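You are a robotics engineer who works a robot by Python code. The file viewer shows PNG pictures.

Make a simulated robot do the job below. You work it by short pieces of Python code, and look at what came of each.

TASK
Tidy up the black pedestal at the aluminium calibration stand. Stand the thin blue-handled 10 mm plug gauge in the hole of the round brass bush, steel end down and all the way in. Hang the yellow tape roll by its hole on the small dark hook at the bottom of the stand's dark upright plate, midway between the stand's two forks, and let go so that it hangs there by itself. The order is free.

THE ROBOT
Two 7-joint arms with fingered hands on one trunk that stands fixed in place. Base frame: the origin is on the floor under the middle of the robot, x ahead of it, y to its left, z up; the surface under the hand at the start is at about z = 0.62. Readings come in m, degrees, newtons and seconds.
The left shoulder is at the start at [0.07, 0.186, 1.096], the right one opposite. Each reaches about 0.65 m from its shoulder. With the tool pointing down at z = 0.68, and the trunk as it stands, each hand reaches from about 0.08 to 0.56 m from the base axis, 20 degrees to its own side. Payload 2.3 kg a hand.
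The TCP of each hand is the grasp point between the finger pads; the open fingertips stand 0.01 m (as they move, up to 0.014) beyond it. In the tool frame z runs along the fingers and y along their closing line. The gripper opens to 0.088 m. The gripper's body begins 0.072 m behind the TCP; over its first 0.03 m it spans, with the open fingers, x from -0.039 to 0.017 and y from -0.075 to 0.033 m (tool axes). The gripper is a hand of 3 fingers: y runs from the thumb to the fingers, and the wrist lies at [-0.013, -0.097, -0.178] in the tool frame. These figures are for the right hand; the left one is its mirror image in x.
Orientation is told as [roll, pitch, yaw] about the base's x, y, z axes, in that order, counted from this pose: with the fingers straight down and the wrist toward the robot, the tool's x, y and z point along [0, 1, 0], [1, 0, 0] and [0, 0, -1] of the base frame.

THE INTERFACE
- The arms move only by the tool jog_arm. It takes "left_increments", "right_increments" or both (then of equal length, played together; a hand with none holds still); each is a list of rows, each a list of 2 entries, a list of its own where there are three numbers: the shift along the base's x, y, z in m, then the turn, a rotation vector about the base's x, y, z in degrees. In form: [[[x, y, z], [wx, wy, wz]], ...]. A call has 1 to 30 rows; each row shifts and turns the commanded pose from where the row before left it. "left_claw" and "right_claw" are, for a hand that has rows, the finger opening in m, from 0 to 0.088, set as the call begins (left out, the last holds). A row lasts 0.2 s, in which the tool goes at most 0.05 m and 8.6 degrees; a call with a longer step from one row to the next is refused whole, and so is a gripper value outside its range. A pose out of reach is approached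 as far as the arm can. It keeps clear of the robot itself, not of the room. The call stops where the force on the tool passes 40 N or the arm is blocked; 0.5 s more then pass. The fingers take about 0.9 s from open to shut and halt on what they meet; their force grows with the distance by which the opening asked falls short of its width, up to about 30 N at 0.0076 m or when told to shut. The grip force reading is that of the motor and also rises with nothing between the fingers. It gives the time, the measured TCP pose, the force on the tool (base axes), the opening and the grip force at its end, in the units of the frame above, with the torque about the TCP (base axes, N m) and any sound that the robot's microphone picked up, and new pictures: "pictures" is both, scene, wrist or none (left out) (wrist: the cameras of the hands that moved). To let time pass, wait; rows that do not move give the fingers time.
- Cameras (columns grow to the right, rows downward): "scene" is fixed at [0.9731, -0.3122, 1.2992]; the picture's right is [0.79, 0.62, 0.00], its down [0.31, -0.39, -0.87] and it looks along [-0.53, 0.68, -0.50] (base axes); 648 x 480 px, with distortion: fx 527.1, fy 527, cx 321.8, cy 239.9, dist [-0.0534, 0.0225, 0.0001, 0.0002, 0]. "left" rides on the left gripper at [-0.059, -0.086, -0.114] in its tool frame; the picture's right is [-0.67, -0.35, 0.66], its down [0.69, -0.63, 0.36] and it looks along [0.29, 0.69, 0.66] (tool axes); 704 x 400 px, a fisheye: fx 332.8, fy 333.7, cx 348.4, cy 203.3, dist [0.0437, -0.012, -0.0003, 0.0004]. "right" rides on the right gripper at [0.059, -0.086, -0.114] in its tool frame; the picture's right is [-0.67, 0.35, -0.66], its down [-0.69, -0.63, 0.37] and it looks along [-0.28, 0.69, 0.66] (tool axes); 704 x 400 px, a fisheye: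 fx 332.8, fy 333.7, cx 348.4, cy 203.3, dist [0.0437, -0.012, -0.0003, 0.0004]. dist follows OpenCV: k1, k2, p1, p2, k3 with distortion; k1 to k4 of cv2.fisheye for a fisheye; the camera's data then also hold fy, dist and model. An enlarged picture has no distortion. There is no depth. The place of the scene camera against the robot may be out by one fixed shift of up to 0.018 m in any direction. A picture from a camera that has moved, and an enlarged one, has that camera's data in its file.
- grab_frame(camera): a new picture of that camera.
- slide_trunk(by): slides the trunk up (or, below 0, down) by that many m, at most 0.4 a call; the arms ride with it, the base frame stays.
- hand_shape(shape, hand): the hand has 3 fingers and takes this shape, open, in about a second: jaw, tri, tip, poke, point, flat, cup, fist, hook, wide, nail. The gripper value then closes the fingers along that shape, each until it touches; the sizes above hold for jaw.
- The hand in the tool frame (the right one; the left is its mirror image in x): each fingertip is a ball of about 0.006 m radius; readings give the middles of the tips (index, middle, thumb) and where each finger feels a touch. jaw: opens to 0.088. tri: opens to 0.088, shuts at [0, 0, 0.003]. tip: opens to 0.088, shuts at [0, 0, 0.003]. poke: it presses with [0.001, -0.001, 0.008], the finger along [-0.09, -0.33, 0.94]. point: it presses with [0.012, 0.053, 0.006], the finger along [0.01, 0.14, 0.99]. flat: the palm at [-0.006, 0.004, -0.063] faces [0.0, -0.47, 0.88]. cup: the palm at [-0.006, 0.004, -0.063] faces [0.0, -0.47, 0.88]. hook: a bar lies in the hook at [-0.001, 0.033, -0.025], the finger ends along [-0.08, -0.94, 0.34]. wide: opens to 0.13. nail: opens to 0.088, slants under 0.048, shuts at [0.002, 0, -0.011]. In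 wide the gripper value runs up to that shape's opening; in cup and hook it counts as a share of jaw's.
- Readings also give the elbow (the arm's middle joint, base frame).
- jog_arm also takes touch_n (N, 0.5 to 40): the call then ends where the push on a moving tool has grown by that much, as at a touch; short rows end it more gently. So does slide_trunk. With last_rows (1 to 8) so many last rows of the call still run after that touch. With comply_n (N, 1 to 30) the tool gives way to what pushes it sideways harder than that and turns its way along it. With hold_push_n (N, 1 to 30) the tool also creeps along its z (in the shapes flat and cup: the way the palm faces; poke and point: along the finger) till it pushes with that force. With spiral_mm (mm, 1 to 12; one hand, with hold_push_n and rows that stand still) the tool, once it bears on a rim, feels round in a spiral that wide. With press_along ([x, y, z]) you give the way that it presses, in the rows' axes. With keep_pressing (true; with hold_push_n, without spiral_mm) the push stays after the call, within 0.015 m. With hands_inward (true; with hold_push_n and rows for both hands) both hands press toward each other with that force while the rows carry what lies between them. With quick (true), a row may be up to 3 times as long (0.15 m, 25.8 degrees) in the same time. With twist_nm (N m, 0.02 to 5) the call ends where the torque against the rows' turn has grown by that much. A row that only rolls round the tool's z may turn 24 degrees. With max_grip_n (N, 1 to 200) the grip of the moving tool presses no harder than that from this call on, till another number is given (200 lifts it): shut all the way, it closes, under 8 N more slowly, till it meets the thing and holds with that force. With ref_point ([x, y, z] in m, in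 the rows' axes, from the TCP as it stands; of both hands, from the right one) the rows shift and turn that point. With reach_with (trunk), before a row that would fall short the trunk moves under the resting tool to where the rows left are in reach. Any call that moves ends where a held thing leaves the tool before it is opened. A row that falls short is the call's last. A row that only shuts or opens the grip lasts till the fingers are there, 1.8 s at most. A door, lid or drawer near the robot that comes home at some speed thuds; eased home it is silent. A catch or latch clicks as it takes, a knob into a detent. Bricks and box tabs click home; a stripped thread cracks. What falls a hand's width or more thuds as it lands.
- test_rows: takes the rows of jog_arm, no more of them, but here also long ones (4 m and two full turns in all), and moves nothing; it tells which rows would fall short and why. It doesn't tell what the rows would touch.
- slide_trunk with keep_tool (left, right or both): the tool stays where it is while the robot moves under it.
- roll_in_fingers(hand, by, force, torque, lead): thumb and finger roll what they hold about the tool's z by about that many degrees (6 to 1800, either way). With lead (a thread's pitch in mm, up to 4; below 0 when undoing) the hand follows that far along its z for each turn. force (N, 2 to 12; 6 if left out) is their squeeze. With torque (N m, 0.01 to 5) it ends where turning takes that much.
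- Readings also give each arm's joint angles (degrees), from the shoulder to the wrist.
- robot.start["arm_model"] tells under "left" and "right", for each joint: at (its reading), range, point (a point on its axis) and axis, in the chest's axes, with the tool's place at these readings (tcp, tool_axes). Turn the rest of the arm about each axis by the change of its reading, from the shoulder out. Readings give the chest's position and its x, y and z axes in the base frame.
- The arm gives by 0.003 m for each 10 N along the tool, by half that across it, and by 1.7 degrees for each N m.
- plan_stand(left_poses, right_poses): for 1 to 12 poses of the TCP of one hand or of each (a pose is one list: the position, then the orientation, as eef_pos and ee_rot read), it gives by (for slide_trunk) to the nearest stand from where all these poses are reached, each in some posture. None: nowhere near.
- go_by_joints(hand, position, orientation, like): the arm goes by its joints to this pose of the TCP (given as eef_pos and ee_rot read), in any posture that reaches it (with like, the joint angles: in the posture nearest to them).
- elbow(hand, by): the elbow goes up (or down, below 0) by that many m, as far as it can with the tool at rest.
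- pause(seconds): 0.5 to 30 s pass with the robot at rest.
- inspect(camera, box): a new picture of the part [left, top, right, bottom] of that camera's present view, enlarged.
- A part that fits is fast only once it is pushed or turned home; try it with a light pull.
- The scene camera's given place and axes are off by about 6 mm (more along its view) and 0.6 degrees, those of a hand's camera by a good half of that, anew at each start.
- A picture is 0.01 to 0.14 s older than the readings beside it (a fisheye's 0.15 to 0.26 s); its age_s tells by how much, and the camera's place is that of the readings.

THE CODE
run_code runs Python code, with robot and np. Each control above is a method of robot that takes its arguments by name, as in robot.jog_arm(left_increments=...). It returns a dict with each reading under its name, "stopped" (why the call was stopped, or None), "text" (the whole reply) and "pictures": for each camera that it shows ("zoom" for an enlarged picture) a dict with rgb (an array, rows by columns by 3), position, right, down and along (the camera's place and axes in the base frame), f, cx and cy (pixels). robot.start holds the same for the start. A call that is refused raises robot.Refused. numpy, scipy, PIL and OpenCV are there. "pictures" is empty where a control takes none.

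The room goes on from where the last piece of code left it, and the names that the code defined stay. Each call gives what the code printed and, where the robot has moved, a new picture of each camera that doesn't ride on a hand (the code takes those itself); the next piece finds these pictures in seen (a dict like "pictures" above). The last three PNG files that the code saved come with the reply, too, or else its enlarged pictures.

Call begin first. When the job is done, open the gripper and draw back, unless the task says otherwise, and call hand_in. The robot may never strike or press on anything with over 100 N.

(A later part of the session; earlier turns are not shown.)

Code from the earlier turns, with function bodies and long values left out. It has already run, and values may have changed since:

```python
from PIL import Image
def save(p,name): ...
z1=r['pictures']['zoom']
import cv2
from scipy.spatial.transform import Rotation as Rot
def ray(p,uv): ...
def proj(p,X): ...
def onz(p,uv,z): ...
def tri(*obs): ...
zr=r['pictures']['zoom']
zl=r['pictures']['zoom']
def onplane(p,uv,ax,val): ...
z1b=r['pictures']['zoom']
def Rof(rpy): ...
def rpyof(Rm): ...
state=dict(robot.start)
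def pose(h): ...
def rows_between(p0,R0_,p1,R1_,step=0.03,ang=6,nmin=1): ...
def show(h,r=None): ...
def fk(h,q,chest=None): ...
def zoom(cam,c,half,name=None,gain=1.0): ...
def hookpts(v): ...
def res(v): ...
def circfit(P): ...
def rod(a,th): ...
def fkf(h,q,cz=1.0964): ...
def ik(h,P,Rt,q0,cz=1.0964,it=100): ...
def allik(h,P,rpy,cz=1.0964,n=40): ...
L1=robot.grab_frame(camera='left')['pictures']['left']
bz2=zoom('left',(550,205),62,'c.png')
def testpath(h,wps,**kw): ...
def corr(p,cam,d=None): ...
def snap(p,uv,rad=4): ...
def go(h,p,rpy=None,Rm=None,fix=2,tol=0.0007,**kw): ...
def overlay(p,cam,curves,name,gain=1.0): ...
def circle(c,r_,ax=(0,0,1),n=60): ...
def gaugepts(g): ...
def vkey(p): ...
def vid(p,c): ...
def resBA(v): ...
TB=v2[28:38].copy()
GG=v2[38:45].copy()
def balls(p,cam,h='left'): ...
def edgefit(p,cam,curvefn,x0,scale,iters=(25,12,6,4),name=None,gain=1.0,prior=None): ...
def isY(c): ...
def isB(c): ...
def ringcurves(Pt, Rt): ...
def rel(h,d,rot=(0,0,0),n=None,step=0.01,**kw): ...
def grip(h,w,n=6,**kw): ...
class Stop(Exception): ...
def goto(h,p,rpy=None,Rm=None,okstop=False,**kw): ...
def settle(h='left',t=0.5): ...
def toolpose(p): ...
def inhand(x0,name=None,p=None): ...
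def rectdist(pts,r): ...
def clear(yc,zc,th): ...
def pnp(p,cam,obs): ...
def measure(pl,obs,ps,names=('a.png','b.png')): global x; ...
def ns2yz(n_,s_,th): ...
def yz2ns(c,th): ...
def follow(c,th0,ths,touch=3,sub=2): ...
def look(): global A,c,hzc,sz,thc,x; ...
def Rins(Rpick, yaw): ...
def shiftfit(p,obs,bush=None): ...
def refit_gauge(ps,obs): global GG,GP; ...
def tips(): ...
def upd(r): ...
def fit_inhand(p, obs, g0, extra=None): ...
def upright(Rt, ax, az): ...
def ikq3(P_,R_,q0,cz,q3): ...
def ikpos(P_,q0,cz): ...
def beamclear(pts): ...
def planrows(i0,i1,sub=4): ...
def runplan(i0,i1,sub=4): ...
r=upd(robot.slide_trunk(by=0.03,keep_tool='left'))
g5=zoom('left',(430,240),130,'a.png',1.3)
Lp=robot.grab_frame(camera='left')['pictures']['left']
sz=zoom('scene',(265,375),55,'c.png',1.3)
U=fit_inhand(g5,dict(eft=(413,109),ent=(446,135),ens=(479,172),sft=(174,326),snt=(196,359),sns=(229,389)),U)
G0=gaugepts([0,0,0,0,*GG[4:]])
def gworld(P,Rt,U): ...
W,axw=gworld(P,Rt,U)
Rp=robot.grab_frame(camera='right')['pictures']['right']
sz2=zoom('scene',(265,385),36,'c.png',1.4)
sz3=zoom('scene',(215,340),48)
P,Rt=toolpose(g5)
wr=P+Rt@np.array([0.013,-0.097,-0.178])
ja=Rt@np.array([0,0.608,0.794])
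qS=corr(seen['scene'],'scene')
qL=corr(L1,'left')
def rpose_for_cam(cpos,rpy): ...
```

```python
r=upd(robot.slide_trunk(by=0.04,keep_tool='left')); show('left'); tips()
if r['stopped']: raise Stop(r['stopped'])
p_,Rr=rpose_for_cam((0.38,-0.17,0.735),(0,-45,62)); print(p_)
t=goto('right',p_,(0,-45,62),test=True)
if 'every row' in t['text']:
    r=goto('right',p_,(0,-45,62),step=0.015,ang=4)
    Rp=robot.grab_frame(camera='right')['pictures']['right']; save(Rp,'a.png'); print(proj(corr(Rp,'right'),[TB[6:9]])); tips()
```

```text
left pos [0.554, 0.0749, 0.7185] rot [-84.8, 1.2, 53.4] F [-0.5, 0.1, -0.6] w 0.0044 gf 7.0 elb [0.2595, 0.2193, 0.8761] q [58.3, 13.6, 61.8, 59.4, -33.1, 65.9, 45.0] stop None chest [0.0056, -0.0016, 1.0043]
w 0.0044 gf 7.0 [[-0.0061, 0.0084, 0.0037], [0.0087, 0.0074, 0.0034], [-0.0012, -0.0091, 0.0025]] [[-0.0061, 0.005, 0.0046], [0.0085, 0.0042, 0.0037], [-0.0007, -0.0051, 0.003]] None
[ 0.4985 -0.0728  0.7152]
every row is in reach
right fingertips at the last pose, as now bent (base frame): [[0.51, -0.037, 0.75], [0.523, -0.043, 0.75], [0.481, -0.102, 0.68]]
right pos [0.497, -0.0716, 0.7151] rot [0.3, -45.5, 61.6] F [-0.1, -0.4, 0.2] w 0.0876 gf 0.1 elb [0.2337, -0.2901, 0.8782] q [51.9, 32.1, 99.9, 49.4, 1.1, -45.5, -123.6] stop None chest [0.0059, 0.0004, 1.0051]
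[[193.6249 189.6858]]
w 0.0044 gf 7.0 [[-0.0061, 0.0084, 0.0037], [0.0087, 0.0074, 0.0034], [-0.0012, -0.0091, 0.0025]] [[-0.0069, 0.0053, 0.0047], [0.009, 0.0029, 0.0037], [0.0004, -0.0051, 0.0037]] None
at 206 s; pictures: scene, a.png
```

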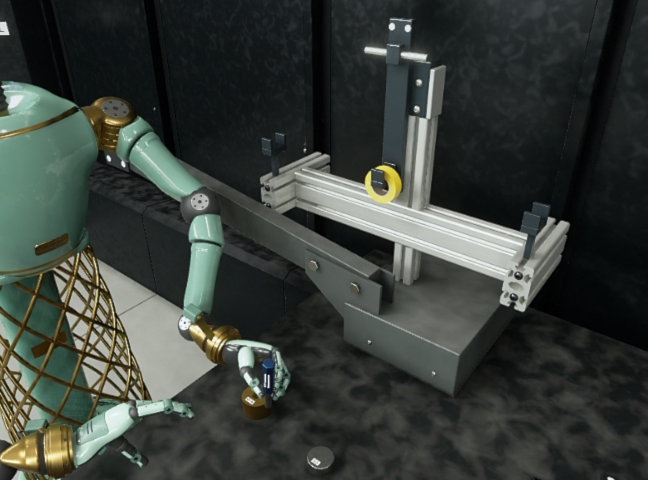

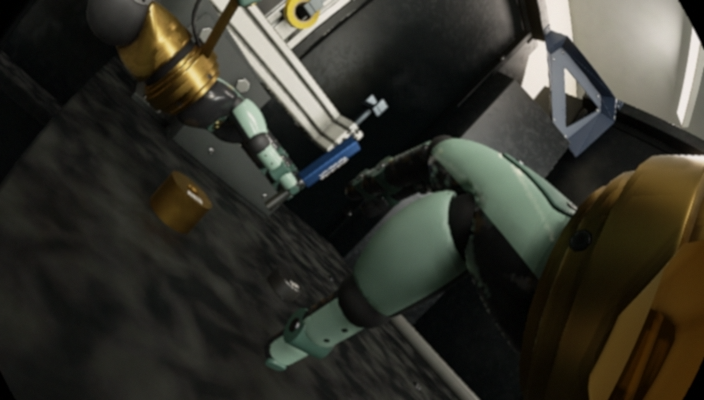

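```python
AX=Rot.from_rotvec(U[3:]).as_matrix()[:,1]; TIP=U[:3]+AX*GG[6]
P,Rt=pose('left'); Ru=upright(Rt,AX,-8)
lat=np.array([np.sin(np.radians(8)),np.cos(np.radians(8)),0])
for lean in (3,4,5,6):
    Ri=Rot.from_rotvec(lat*np.radians(lean)).as_matrix()@Ru
    Pf=np.array([TB[6],TB[7],TB[8]-0.012])-Ri@TIP
    wr=Pf+Ri@np.array([0.013,-0.097,-0.178]); ja=Ri@np.array([0,0.608,0.794])
    print(lean,Pf,rpyof(Ri),Ri@AX,'cone low',min(circle(wr+ja*d,0.034,ja)[:,2].min() for d in(0.06,0.08)).round(4))
Ri=Rot.from_rotvec(lat*np.radians(5)).as_matrix()@Ru
Pa=np.array([TB[6],TB[7],TB[8]+0.012])-Ri@TIP
testpath('left',[(Pa+[0,0,0.012],Ri),(Pa+[0,0,-0.026],Ri),(Pa+[-0.04,0.03,-0.02],Ri)])
r=goto('left',Pa+[0,0,0.012],Rm=Ri,step=0.005,ang=1)
print('clr',beamclear(fkf('left',state['left_joint angles'],state['chest position'][2])[2]))
r=rel('left',[0,0,-0.013],step=0.003,touch_n=2)
settle(); tips()
def look2():
    global g5,sz2,rz
    g5=zoom('left',(385,265),135,'a.png',1.3)
    sz2=zoom('scene',(256,388),30,'b.png',1.4)
    rz=zoom('right',(205,175),45,'c.png',1.7)
look2()
```

```text
3 [0.5006 0.1013 0.671 ] [-90.1687   0.7559  53.3646] [-0.0518  0.0073 -0.9986] cone low 0.6243
4 [0.5011 0.1012 0.671 ] [-89.2908   1.235   53.3799] [-0.0691  0.0097 -0.9976] cone low 0.6265
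5 [0.5016 0.1012 0.671 ] [-88.4126   1.7138  53.4025] [-0.0863  0.0121 -0.9962] cone low 0.6287
6 [0.502  0.1011 0.671 ] [-87.534    2.1923  53.4324] [-0.1035  0.0145 -0.9945] cone low 0.6309
3 every row is in reach
left fingertips at the last pose, as now bent (base frame): [[0.47, 0.135, 0.68], [0.469, 0.136, 0.665], [0.458, 0.122, 0.675]]
left pos [0.5018, 0.1006, 0.7056] rot [-88.3, 1.8, 53.5] F [-0.4, -0.4, 0.2] w 0.003 gf 7.3 elb [0.2431, 0.2508, 0.8653] q [54.5, 21.4, 58.5, 72.5, -39.6, 78.3, 49.0] stop None chest [0.0055, 0.0007, 1.0051]
clr 0.029463827178395914
left pos [0.5025, 0.0994, 0.6926] rot [-88.3, 1.8, 53.4] F [0.1, 0.3, 0.2] w 0.003 gf 6.6 elb [0.2376, 0.2449, 0.8607] q [52.4, 19.3, 58.1, 67.0, -40.3, 77.0, 51.7] stop None chest [0.0056, 0.0006, 1.0051]
w 0.003 gf 6.7 [[-0.0045, 0.008, 0.004], [0.009, 0.008, 0.0041], [0.0001, -0.0098, 0.003]] [[-0.0048, 0.0032, 0.0053], [0.0094, 0.0033, 0.0037], [-0.0003, -0.0064, 0.0044]] [-0.38, -0.23, -0.77]
at 211 s; pictures: scene, a.png, b.png, c.png
```

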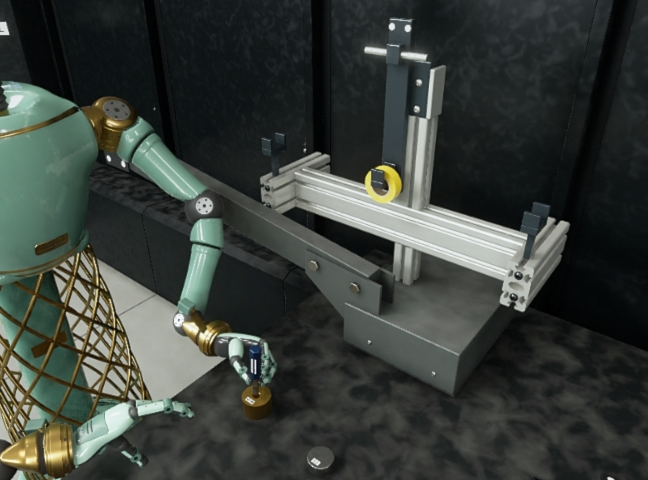

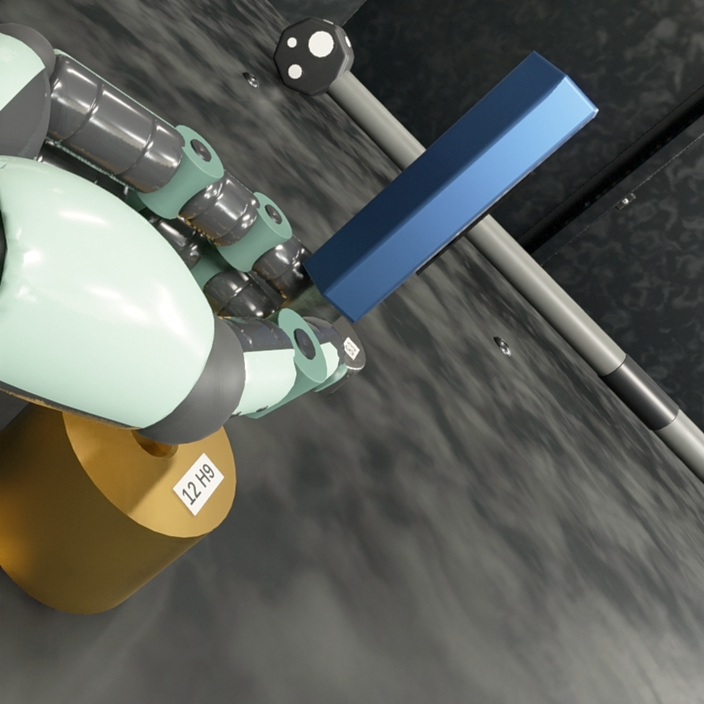

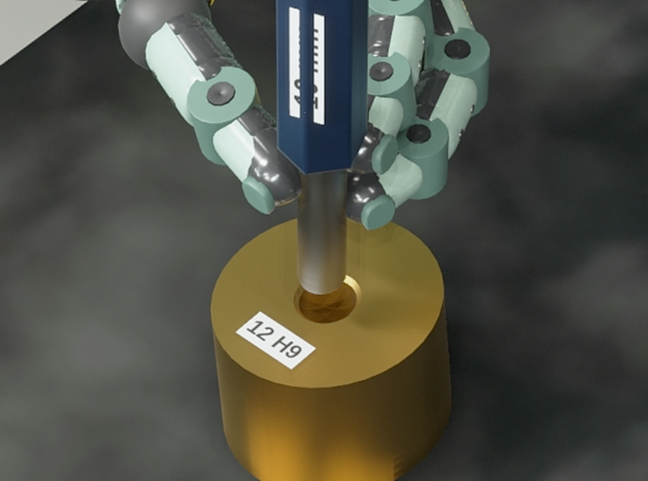

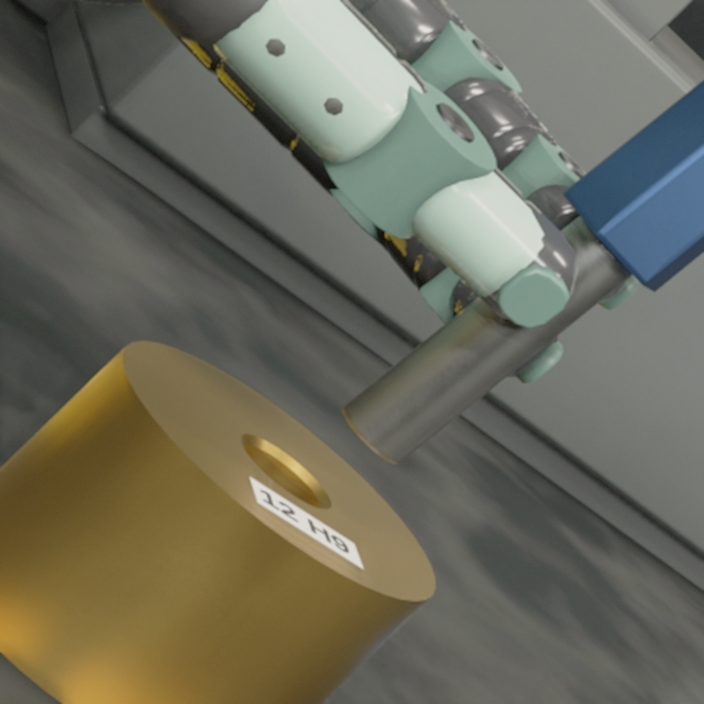

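```python
def rel3(pairs):
    # pairs: (picture, cam, hole pixel, point pixel) -> point minus hole, each camera shifted onto the hole
    Hh_=TB[6:9]; obs=[]
    for p,cam,uh,up in pairs:
        q=corr(p,cam); o,d=ray(q,uh); e=(Hh_-o)-d*((Hh_-o)@d); q['position']=q['position']+e; obs.append((q,up))
    X,e=tri(*obs); return X-Hh_,e
t,e=rel3([(sz2,'scene',(327,297),(322,276)),(rz,'right',(286,470),(370,436))]); print('tip',t,e)
s_,e=rel3([(sz2,'scene',(327,297),(321,147)),(rz,'right',(286,470),(611,238))]); print('shoulder',s_,e); a=(t-s_); print(np.linalg.norm(a),a/np.linalg.norm(a))
U=fit_inhand(g5,dict(eft=(534,51),ent=(566,76),ens=(600,112),sft=(302,264),snt=(322,294),sns=(354,323)),U)
P,Rt=toolpose(g5); W,axw=gworld(P,Rt,U); print(W['tip']-TB[6:9],axw)
```

```text
tip [ 0.0029 -0.0036  0.0108] [0.0, 0.0]
shoulder [ 0.0066 -0.0044  0.0502] [0.0007, 0.0007]
0.03956544056982249 [-0.0925  0.0202 -0.9955]
axis [ 0.9988 -0.0103 -0.0469] tip [ 0.0288 -0.0011  0.0026] res [ 1.   0.5  0.9  0.1 -1.4 -1.3  0.8  0.  -0.3  0.8 -1.1 -0.2 -0.1  0.5
 -0.3]
[ 0.0015 -0.0016  0.0088] [-0.0874  0.0105 -0.9961]
at 211 s; pictures: none, as the robot has not moved
```

```python
r=rel('left',[-0.0033,0.0037,-0.0075],step=0.002,touch_n=2)
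settle(); tips(); look2()
```

```text
left pos [0.4988, 0.1044, 0.6863] rot [-88.3, 1.8, 53.4] F [0.6, -0.6, -1.2] w 0.0043 gf 6.6 elb [0.2381, 0.2402, 0.856] q [51.1, 19.0, 57.5, 65.1, -41.1, 77.0, 53.4] stop None chest [0.0055, 0.0006, 1.0051]
w 0.0043 gf 7.0 [[-0.0049, 0.0085, 0.0025], [0.0098, 0.0076, 0.003], [0.0001, -0.0098, 0.003]] [[-0.0056, 0.0041, 0.0038], [0.0094, 0.0036, 0.0036], [0.0, -0.0058, 0.004]] [-0.19, 0.15, -0.53]
at 212 s; pictures: scene, a.png, b.png, c.png
```

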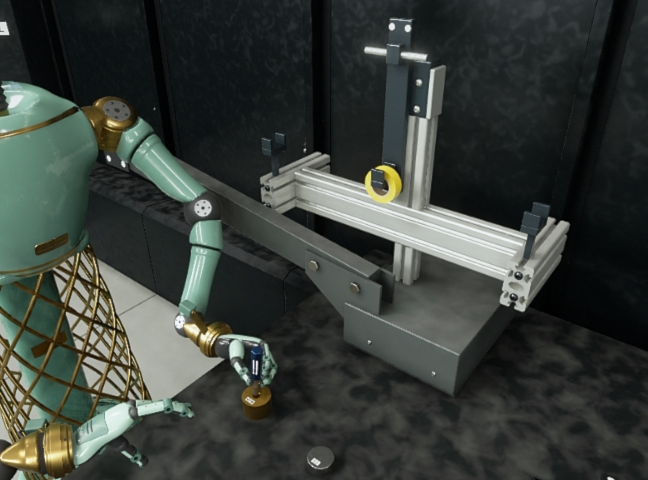

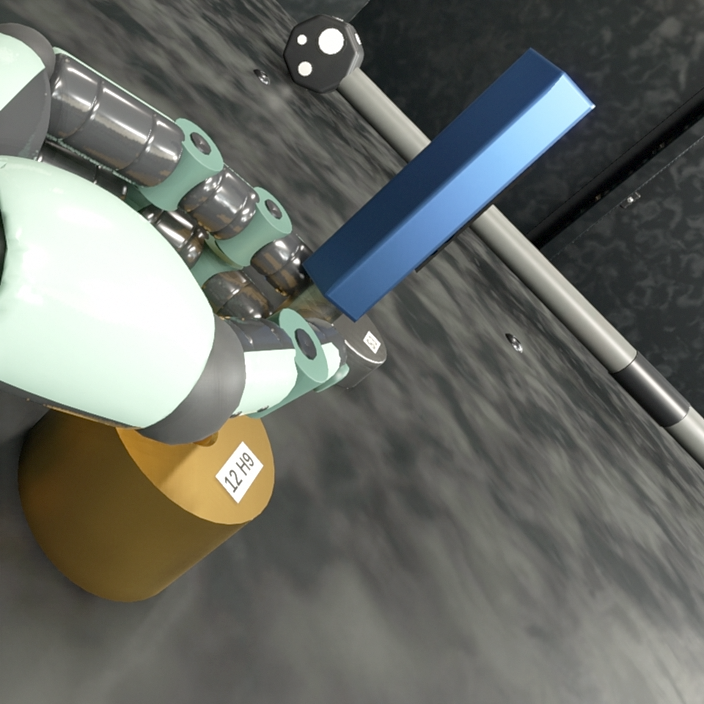

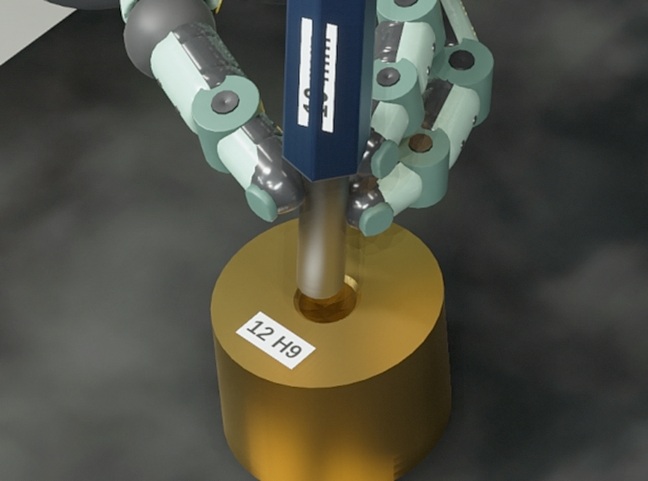

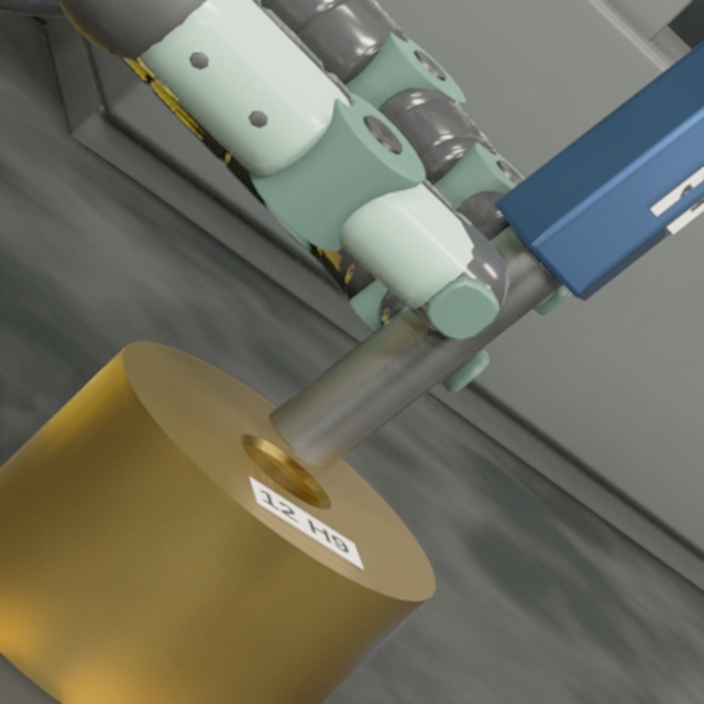

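```python
t,e=rel3([(sz2,'scene',(327,297),(321,281)),(rz,'right',(286,470),(296,443))]); print('tip',t,e)
d=np.array([-0.0003,0.0,0.0015])-t; print(d)
r=rel('left',d,n=2,touch_n=1.5)
if not r['stopped']:
    r=rel('left',[0,0,-0.0075],step=0.001,touch_n=1.5)
settle(); tips(); look2()
```

```text
tip [-0.0015  0.0001  0.0036] [0.0001, 0.0001]
[ 0.0012 -0.0001 -0.0021]
left pos [0.5006, 0.1041, 0.6847] rot [-88.3, 1.8, 53.5] F [0.7, 0.4, -0.8] w 0.0043 gf 6.7 elb [0.2344, 0.2406, 0.8561] q [50.8, 18.5, 57.5, 63.8, -41.1, 76.6, 53.9] stop None chest [0.0055, 0.0006, 1.0051]
left pos [0.4992, 0.1035, 0.6772] rot [-88.3, 1.9, 53.4] F [0.1, 0.3, 0.4] w 0.0062 gf 7.0 elb [0.231, 0.2332, 0.8523] q [49.5, 17.0, 57.3, 60.4, -41.5, 75.9, 55.5] stop None chest [0.0055, 0.0005, 1.0051]
w 0.0062 gf 6.6 [[-0.0049, 0.0085, 0.0025], [0.0089, 0.008, 0.0026], [-0.0003, -0.0084, 0.0017]] [[-0.005, 0.0051, 0.0041], [0.0084, 0.0036, 0.0026], [-0.0003, -0.0058, 0.0029]] [-0.05, -0.14, -0.47]
at 215 s; pictures: scene, a.png, b.png, c.png
```

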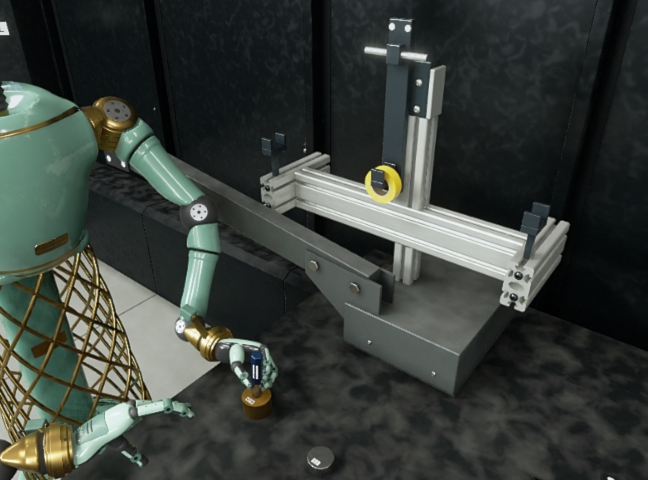

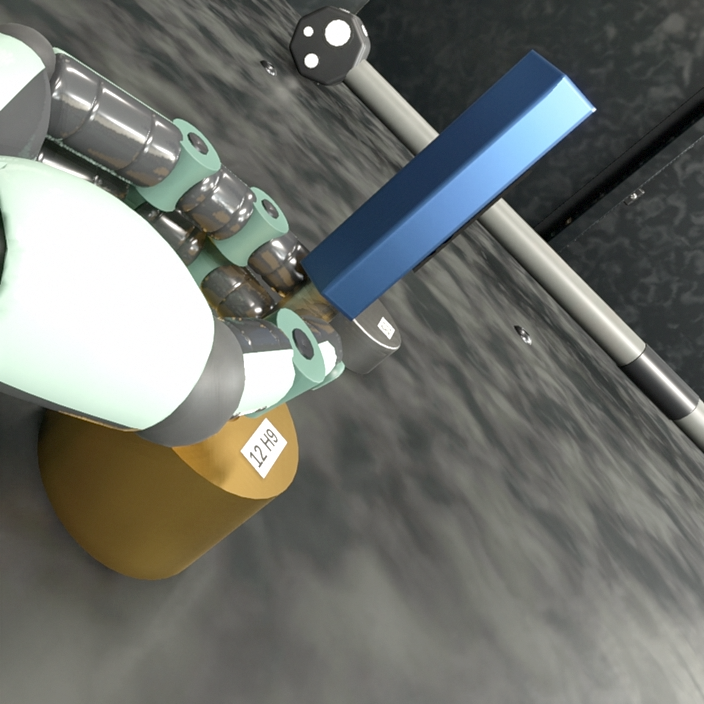

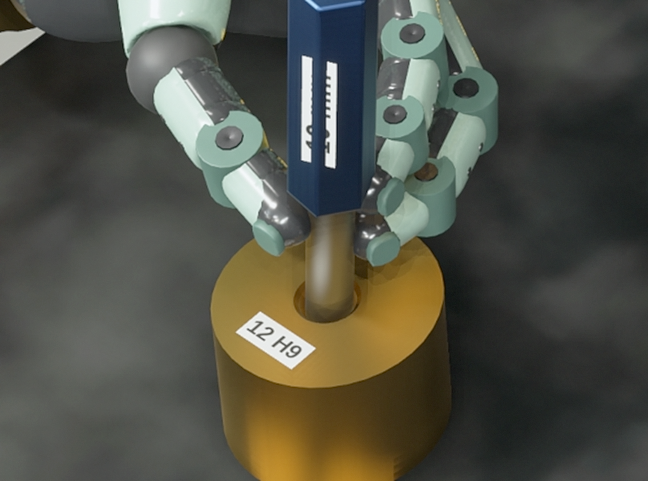

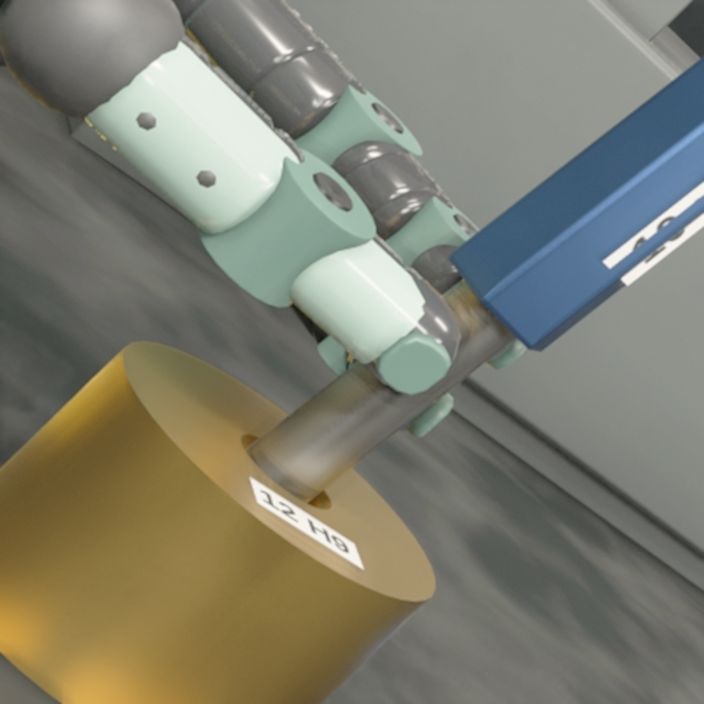

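```python
r=rel('left',[-0.0006,0,-0.009],step=0.0008,touch_n=1.5)
settle(); tips(); print(state['left_torque'])
rz=zoom('right',(205,175),45,'c.png',1.7)
rz2=zoom('right',(130,110),110,'a.png',1.7)
sz2=zoom('scene',(256,388),30,'b.png',1.4)
```

```text
left pos [0.4984, 0.1045, 0.6688] rot [-88.3, 1.9, 53.4] F [-0.9, -1.1, 0.1] w 0.0061 gf 7.0 elb [0.2263, 0.2288, 0.8426] q [47.8, 15.1, 57.0, 55.5, -41.9, 74.6, 57.9] stop None chest [0.0054, 0.0004, 1.0051]
w 0.0061 gf 7.0 [[-0.0049, 0.0085, 0.0025], [0.0089, 0.008, 0.0026], [-0.0003, -0.0084, 0.0017]] [[-0.005, 0.0048, 0.0044], [0.0079, 0.0046, 0.0033], [0.0004, -0.0058, 0.0029]] [-0.31, -0.7, -0.18]
[0.01, 0.0, 0.0]
at 218 s; pictures: scene, c.png, a.png, b.png
```

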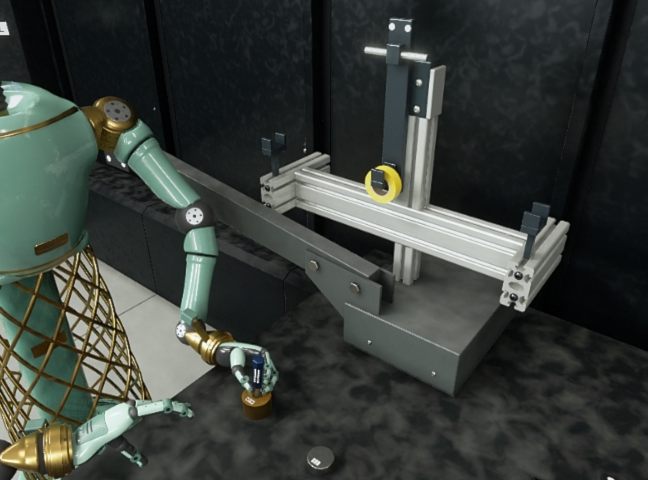

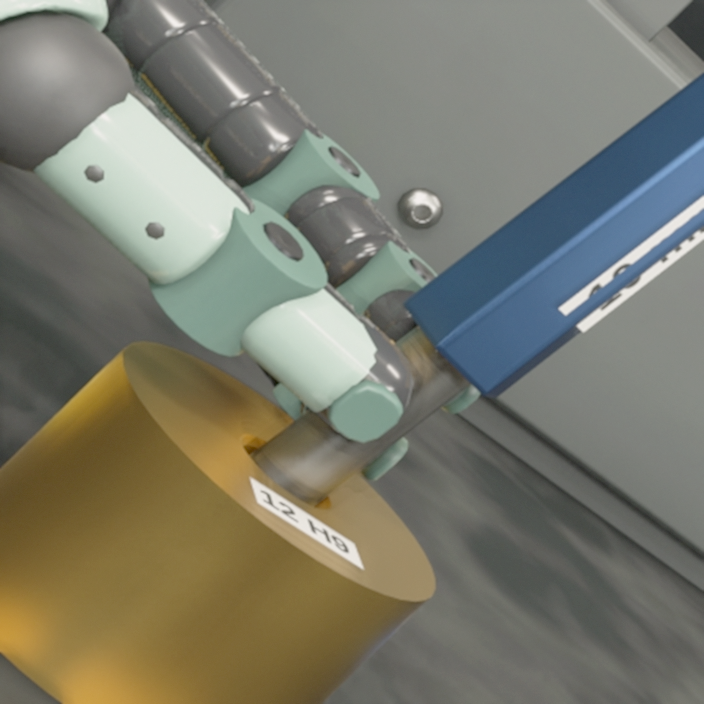

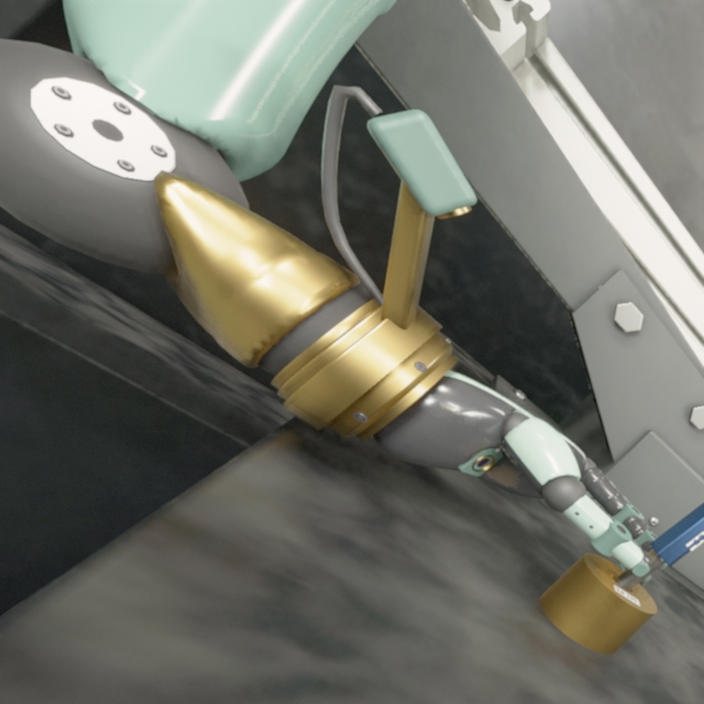

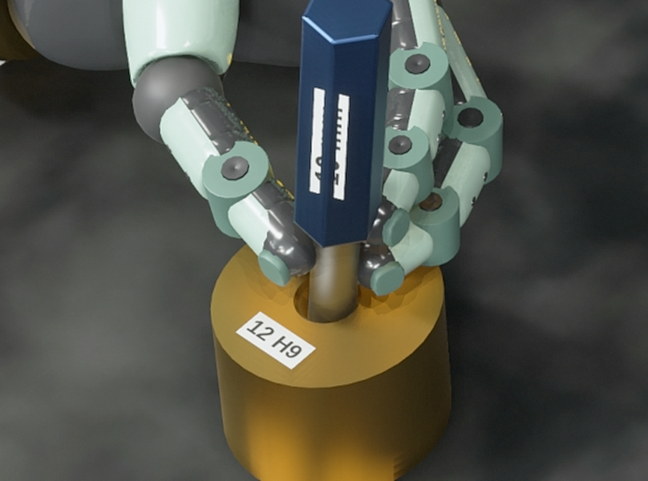

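```python
r=grip('left',0.04,n=6); print([l for l in r['text'].split('\n') if not l.startswith(('left_','right_','chest','trunk'))])
rz=zoom('right',(205,175),55,'c.png',1.7)
sz2=zoom('scene',(256,388),34,'b.png',1.4)
```

```text
left pos [0.4982, 0.1046, 0.6683] rot [-88.3, 1.9, 53.4] F [-0.7, -0.3, -0.2] w 0.0375 gf 0.1 elb [0.2263, 0.2288, 0.8426] q [47.7, 15.0, 57.0, 55.3, -41.9, 74.6, 57.9] stop None chest [0.0044, -0.0009, 1.0043]
[[-0.005, 0.0258, 0.0048], [0.0088, 0.0264, 0.003], [0.0, -0.0266, 0.0028]] []
['clock: 221.1', "left joints allow a turn about the tool's z of: [10.0, -150.0]"]
at 221 s; pictures: scene, c.png, b.png
```

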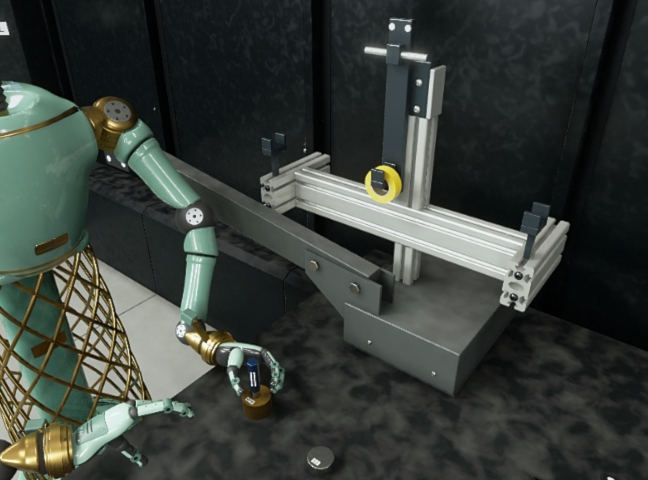

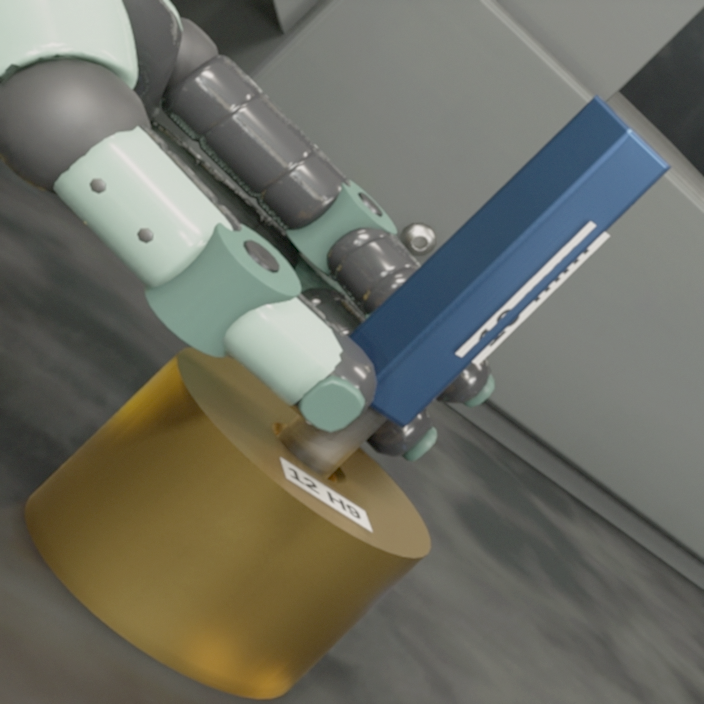

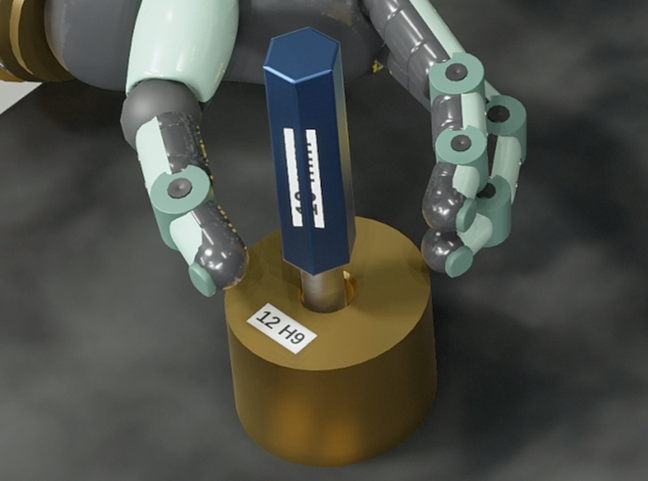

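```python
P,Rt=pose('left'); back=-Rt[:,2]; back[2]=0
r=rel('left',[0,0,0.012],step=0.004,touch_n=3,left_claw=0.06)
r=rel('left',back*0.02+np.array([-0.02,0,0.015]),step=0.006,touch_n=3)
settle(); tips(); print('clr',beamclear(fkf('left',state['left_joint angles'],state['chest position'][2])[2]))
rz=zoom('right',(205,175),55,'c.png',1.7)
sz2=zoom('scene',(256,388),34,'b.png',1.4)
Lp=robot.grab_frame(camera='left')['pictures']['left']; uv=proj(corr(Lp,'left'),[TB[6:9]+[0,0,0.012]])[0]
lz=zoom('left',uv,105,'a.png',1.3)
```

```text
left pos [0.4999, 0.1041, 0.6808] rot [-88.3, 1.8, 53.5] F [-0.2, 0.1, 0.1] w 0.0621 gf 0.0 elb [0.2346, 0.2342, 0.8543] q [50.4, 17.7, 57.1, 62.0, -41.0, 76.2, 54.9] stop None chest [0.0044, -0.0009, 1.0043]
left pos [0.4642, 0.1165, 0.6953] rot [-88.3, 2.0, 53.4] F [-0.5, 0.4, 0.5] w 0.0625 gf 0.1 elb [0.2307, 0.27, 0.8612] q [52.1, 25.7, 54.9, 79.4, -42.7, 85.2, 50.0] stop None chest [0.0043, -0.0006, 1.0043]
w 0.0625 gf 0.1 [[-0.0056, 0.0358, 0.0039], [0.0098, 0.0361, 0.0032], [0.0003, -0.0367, 0.0023]] None [0.15, 0.28, 0.25]
clr 0.011272320846559963
at 225 s; pictures: scene, c.png, b.png, a.png
```

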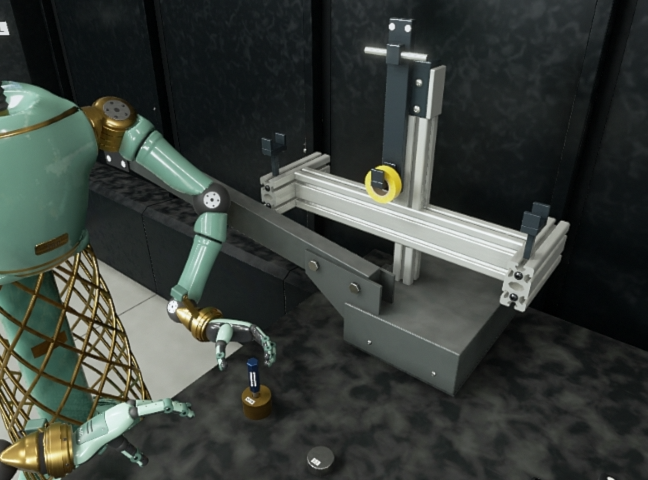

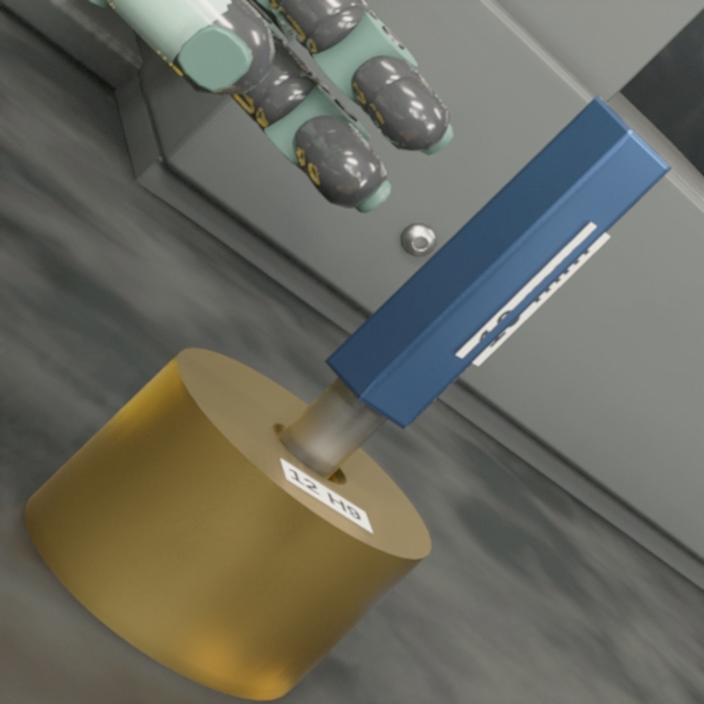

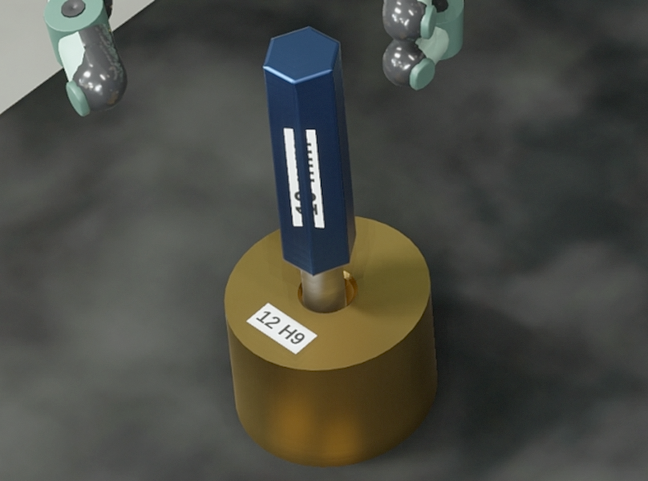

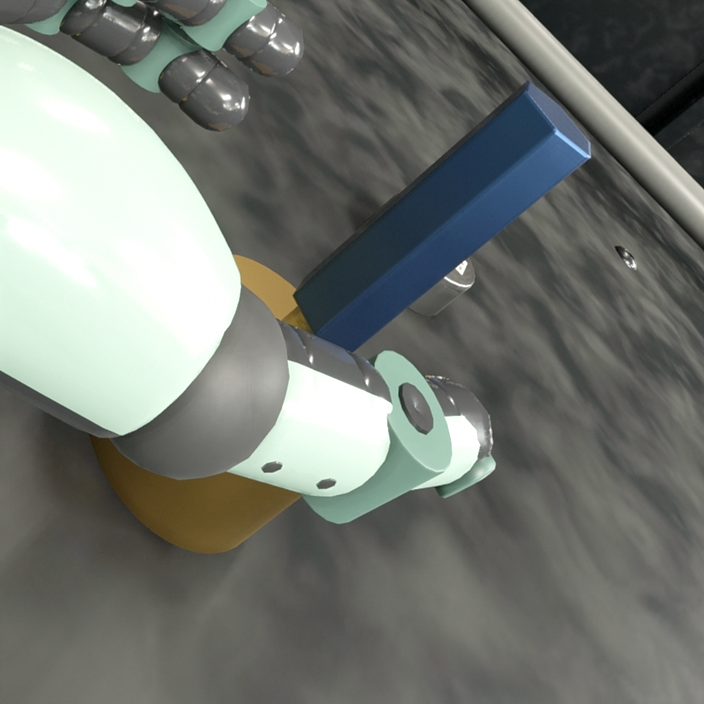

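```python
s_,e=rel3([(sz2,'scene',(327,289),(319,248)),(rz,'right',(310,454),(365.5,394.5))]); print('shoulder',s_,e)
t_,e=rel3([(sz2,'scene',(327,289),(302,54)),(rz,'right',(310,454),(634,133))]); print('top',t_,e,np.linalg.norm(t_-s_),np.degrees(np.arccos((t_-s_)[2]/np.linalg.norm(t_-s_))))
print('steel length',GG[6]-GG[5],'bush height',TB[8]-TB[5])
tiles=[]
for p,cam,uh in ((bz2,'left',(466,408.5)),(zr,'right',(454,412)),(zl,'left',(356.3,323))):
    q=corr(p,cam); o,d=ray(q,uh); Hh_=TB[6:9]; q['position']=q['position']+(Hh_-o)-d*((Hh_-o)@d); print(np.degrees(np.arccos(-d[2])))
    h=40 if p is bz2 else 20; k=480//(2*h); u0,v0=int(uh[0])-h,int(uh[1])-h
    im=np.asarray(p['rgb'])[v0:v0+2*h,u0:u0+2*h]; im=(255*(im/255.)**0.55).astype(np.uint8); im=cv2.resize(im,None,fx=k,fy=k,interpolation=cv2.INTER_CUBIC); im2=im.copy()
    for dep,col in((0.001,(255,255,255)),(0.022,(0,255,0)),(0.0265,(255,0,0)),(0.0316,(0,128,255))):
        uv=(proj(q,circle(Hh_-[0,0,dep],0.006))-[u0,v0]+0.5)*k-0.5; cv2.polylines(im2,[np.round(uv*16).astype(np.int32)],False,col,1,cv2.LINE_AA,4)
    tiles.append(np.vstack([im,im2]))
Image.fromarray(np.hstack(tiles)).save('a.png')
```

```text
shoulder [-0.0009 -0.0006  0.0131] [0.0, 0.0]
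top [-0.001  -0.0005  0.0728] [0.0, 0.0] 0.05966322772016545 0.12379857285195803
steel length 0.039567722638641833 bush height 0.0316179174484833
20.284244321450217
14.313223902248097
31.139424834299106
at 225 s; pictures: a.png
```

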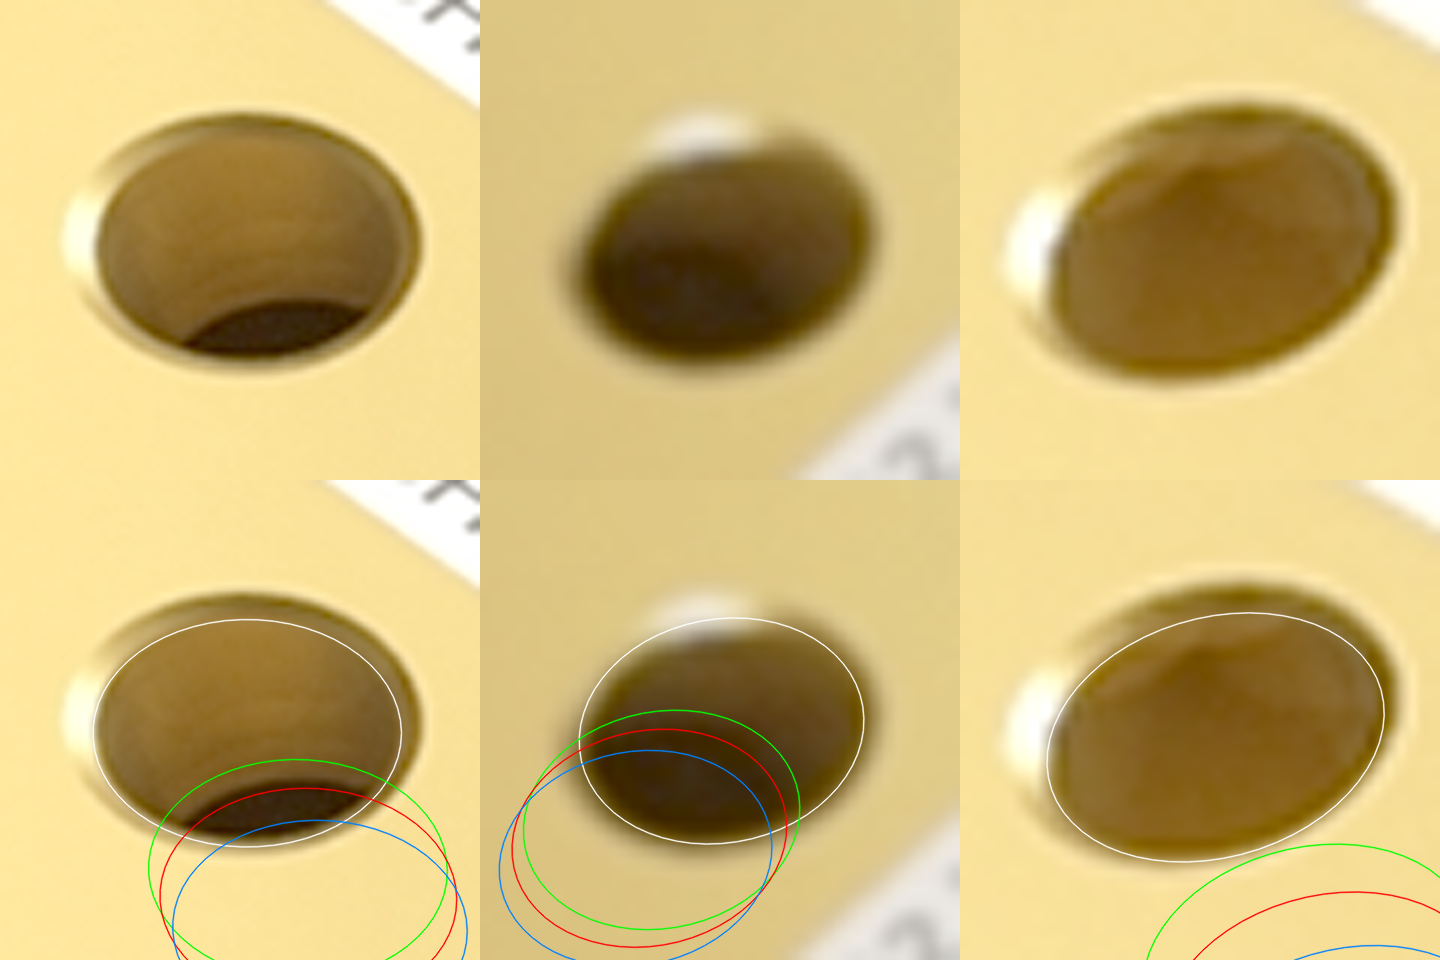

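```python
r=upd(robot.slide_trunk(by=0.12,touch_n=8)); show('left'); show('right')
if r['stopped']: raise Stop(r['stopped'])
r=rel('left',[-0.02,0.0,0.03],step=0.01,left_claw=0.088,touch_n=5)
r=goto('right',[0.42,-0.18,0.90],[0,-30,30],step=0.02,ang=4)
settle(t=3)
fa=zoom('scene',(380,183),32,'a.png',1.4)
fb=robot.inspect(camera='scene',box=[215,345,355,480])['pictures']['zoom']; save(fb,'b.png')
q=corr(fb,'scene'); print(proj(q,[TB[6:9],TB[6:9]+t_]))
print('disc now',onz(corr(robot.grab_frame(camera='scene')['pictures']['scene'],'scene'),(320,456),0.636),'at start',onz(corr(z1,'scene'),(389,405),0.636))
```

```text
left pos [0.4644, 0.1161, 0.8144] rot [-88.3, 2.0, 53.4] F [0.7, 0.8, 0.8] w 0.0625 gf 0.2 elb [0.2321, 0.2672, 0.9798] q [51.6, 26.3, 56.0, 80.1, -43.5, 85.0, 49.3] stop None chest [0.0054, 0.0, 1.124]
right pos [0.499, -0.0708, 0.8346] rot [0.3, -45.4, 61.7] F [0.2, -0.2, -0.6] w 0.0876 gf 0.0 elb [0.2371, -0.29, 0.9996] q [53.1, 32.2, 97.4, 49.5, 3.8, -45.4, -124.7] stop None chest [0.0054, 0.0, 1.124]
left pos [0.4435, 0.1157, 0.8463] rot [-88.3, 2.0, 53.4] F [-0.3, 0.0, -0.1] w 0.0792 gf 0.2 elb [0.2269, 0.2854, 0.9976] q [55.4, 31.7, 54.9, 95.4, -43.7, 91.0, 42.6] stop None chest [0.0053, 0.0002, 1.124]
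right pos [0.4184, -0.1837, 0.8998] rot [0.1, -29.5, 30.3] F [0.8, 0.1, -0.5] w 0.0876 gf 0.1 elb [0.1168, -0.4063, 1.071] q [32.0, 78.2, 121.4, 122.8, 8.7, 15.5, -117.2] stop None chest [0.0035, -0.001, 1.1231]
[[224.825  177.342 ]
 [212.273   59.3402]]
disc now [0.6461 0.0819 0.636 ] at start [0.6476 0.081  0.636 ]
at 242 s; pictures: scene, a.png, b.png
```

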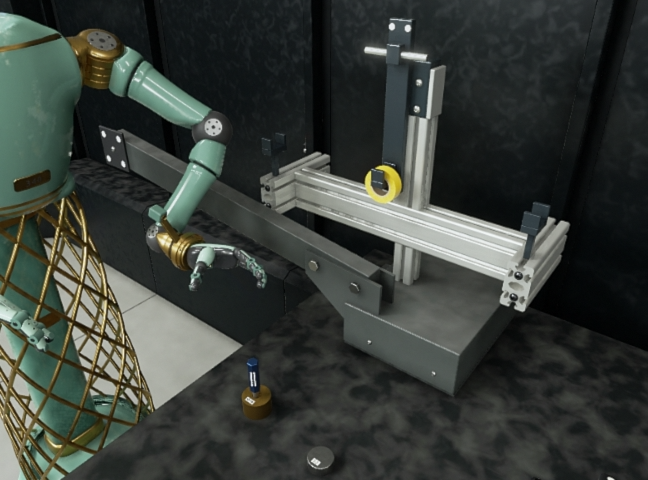

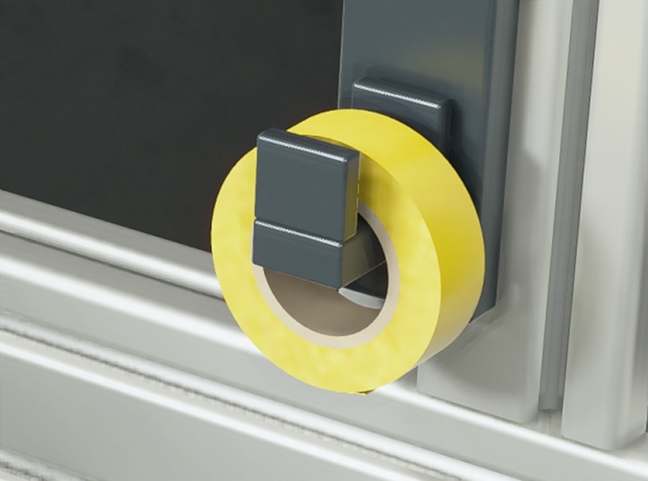

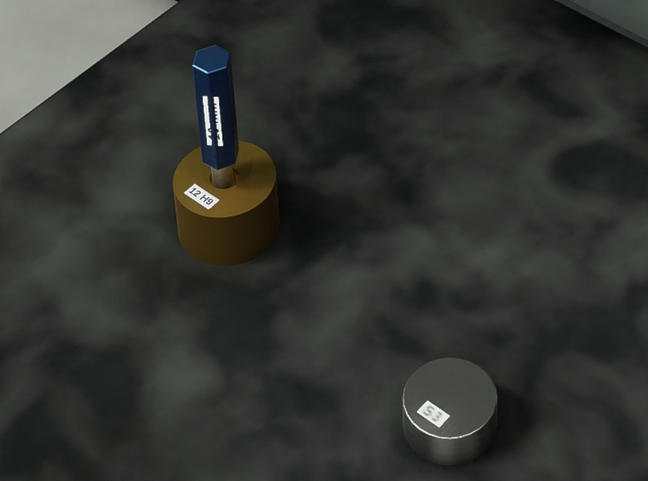

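Request:
hand_in()

```text
Handed in.
```

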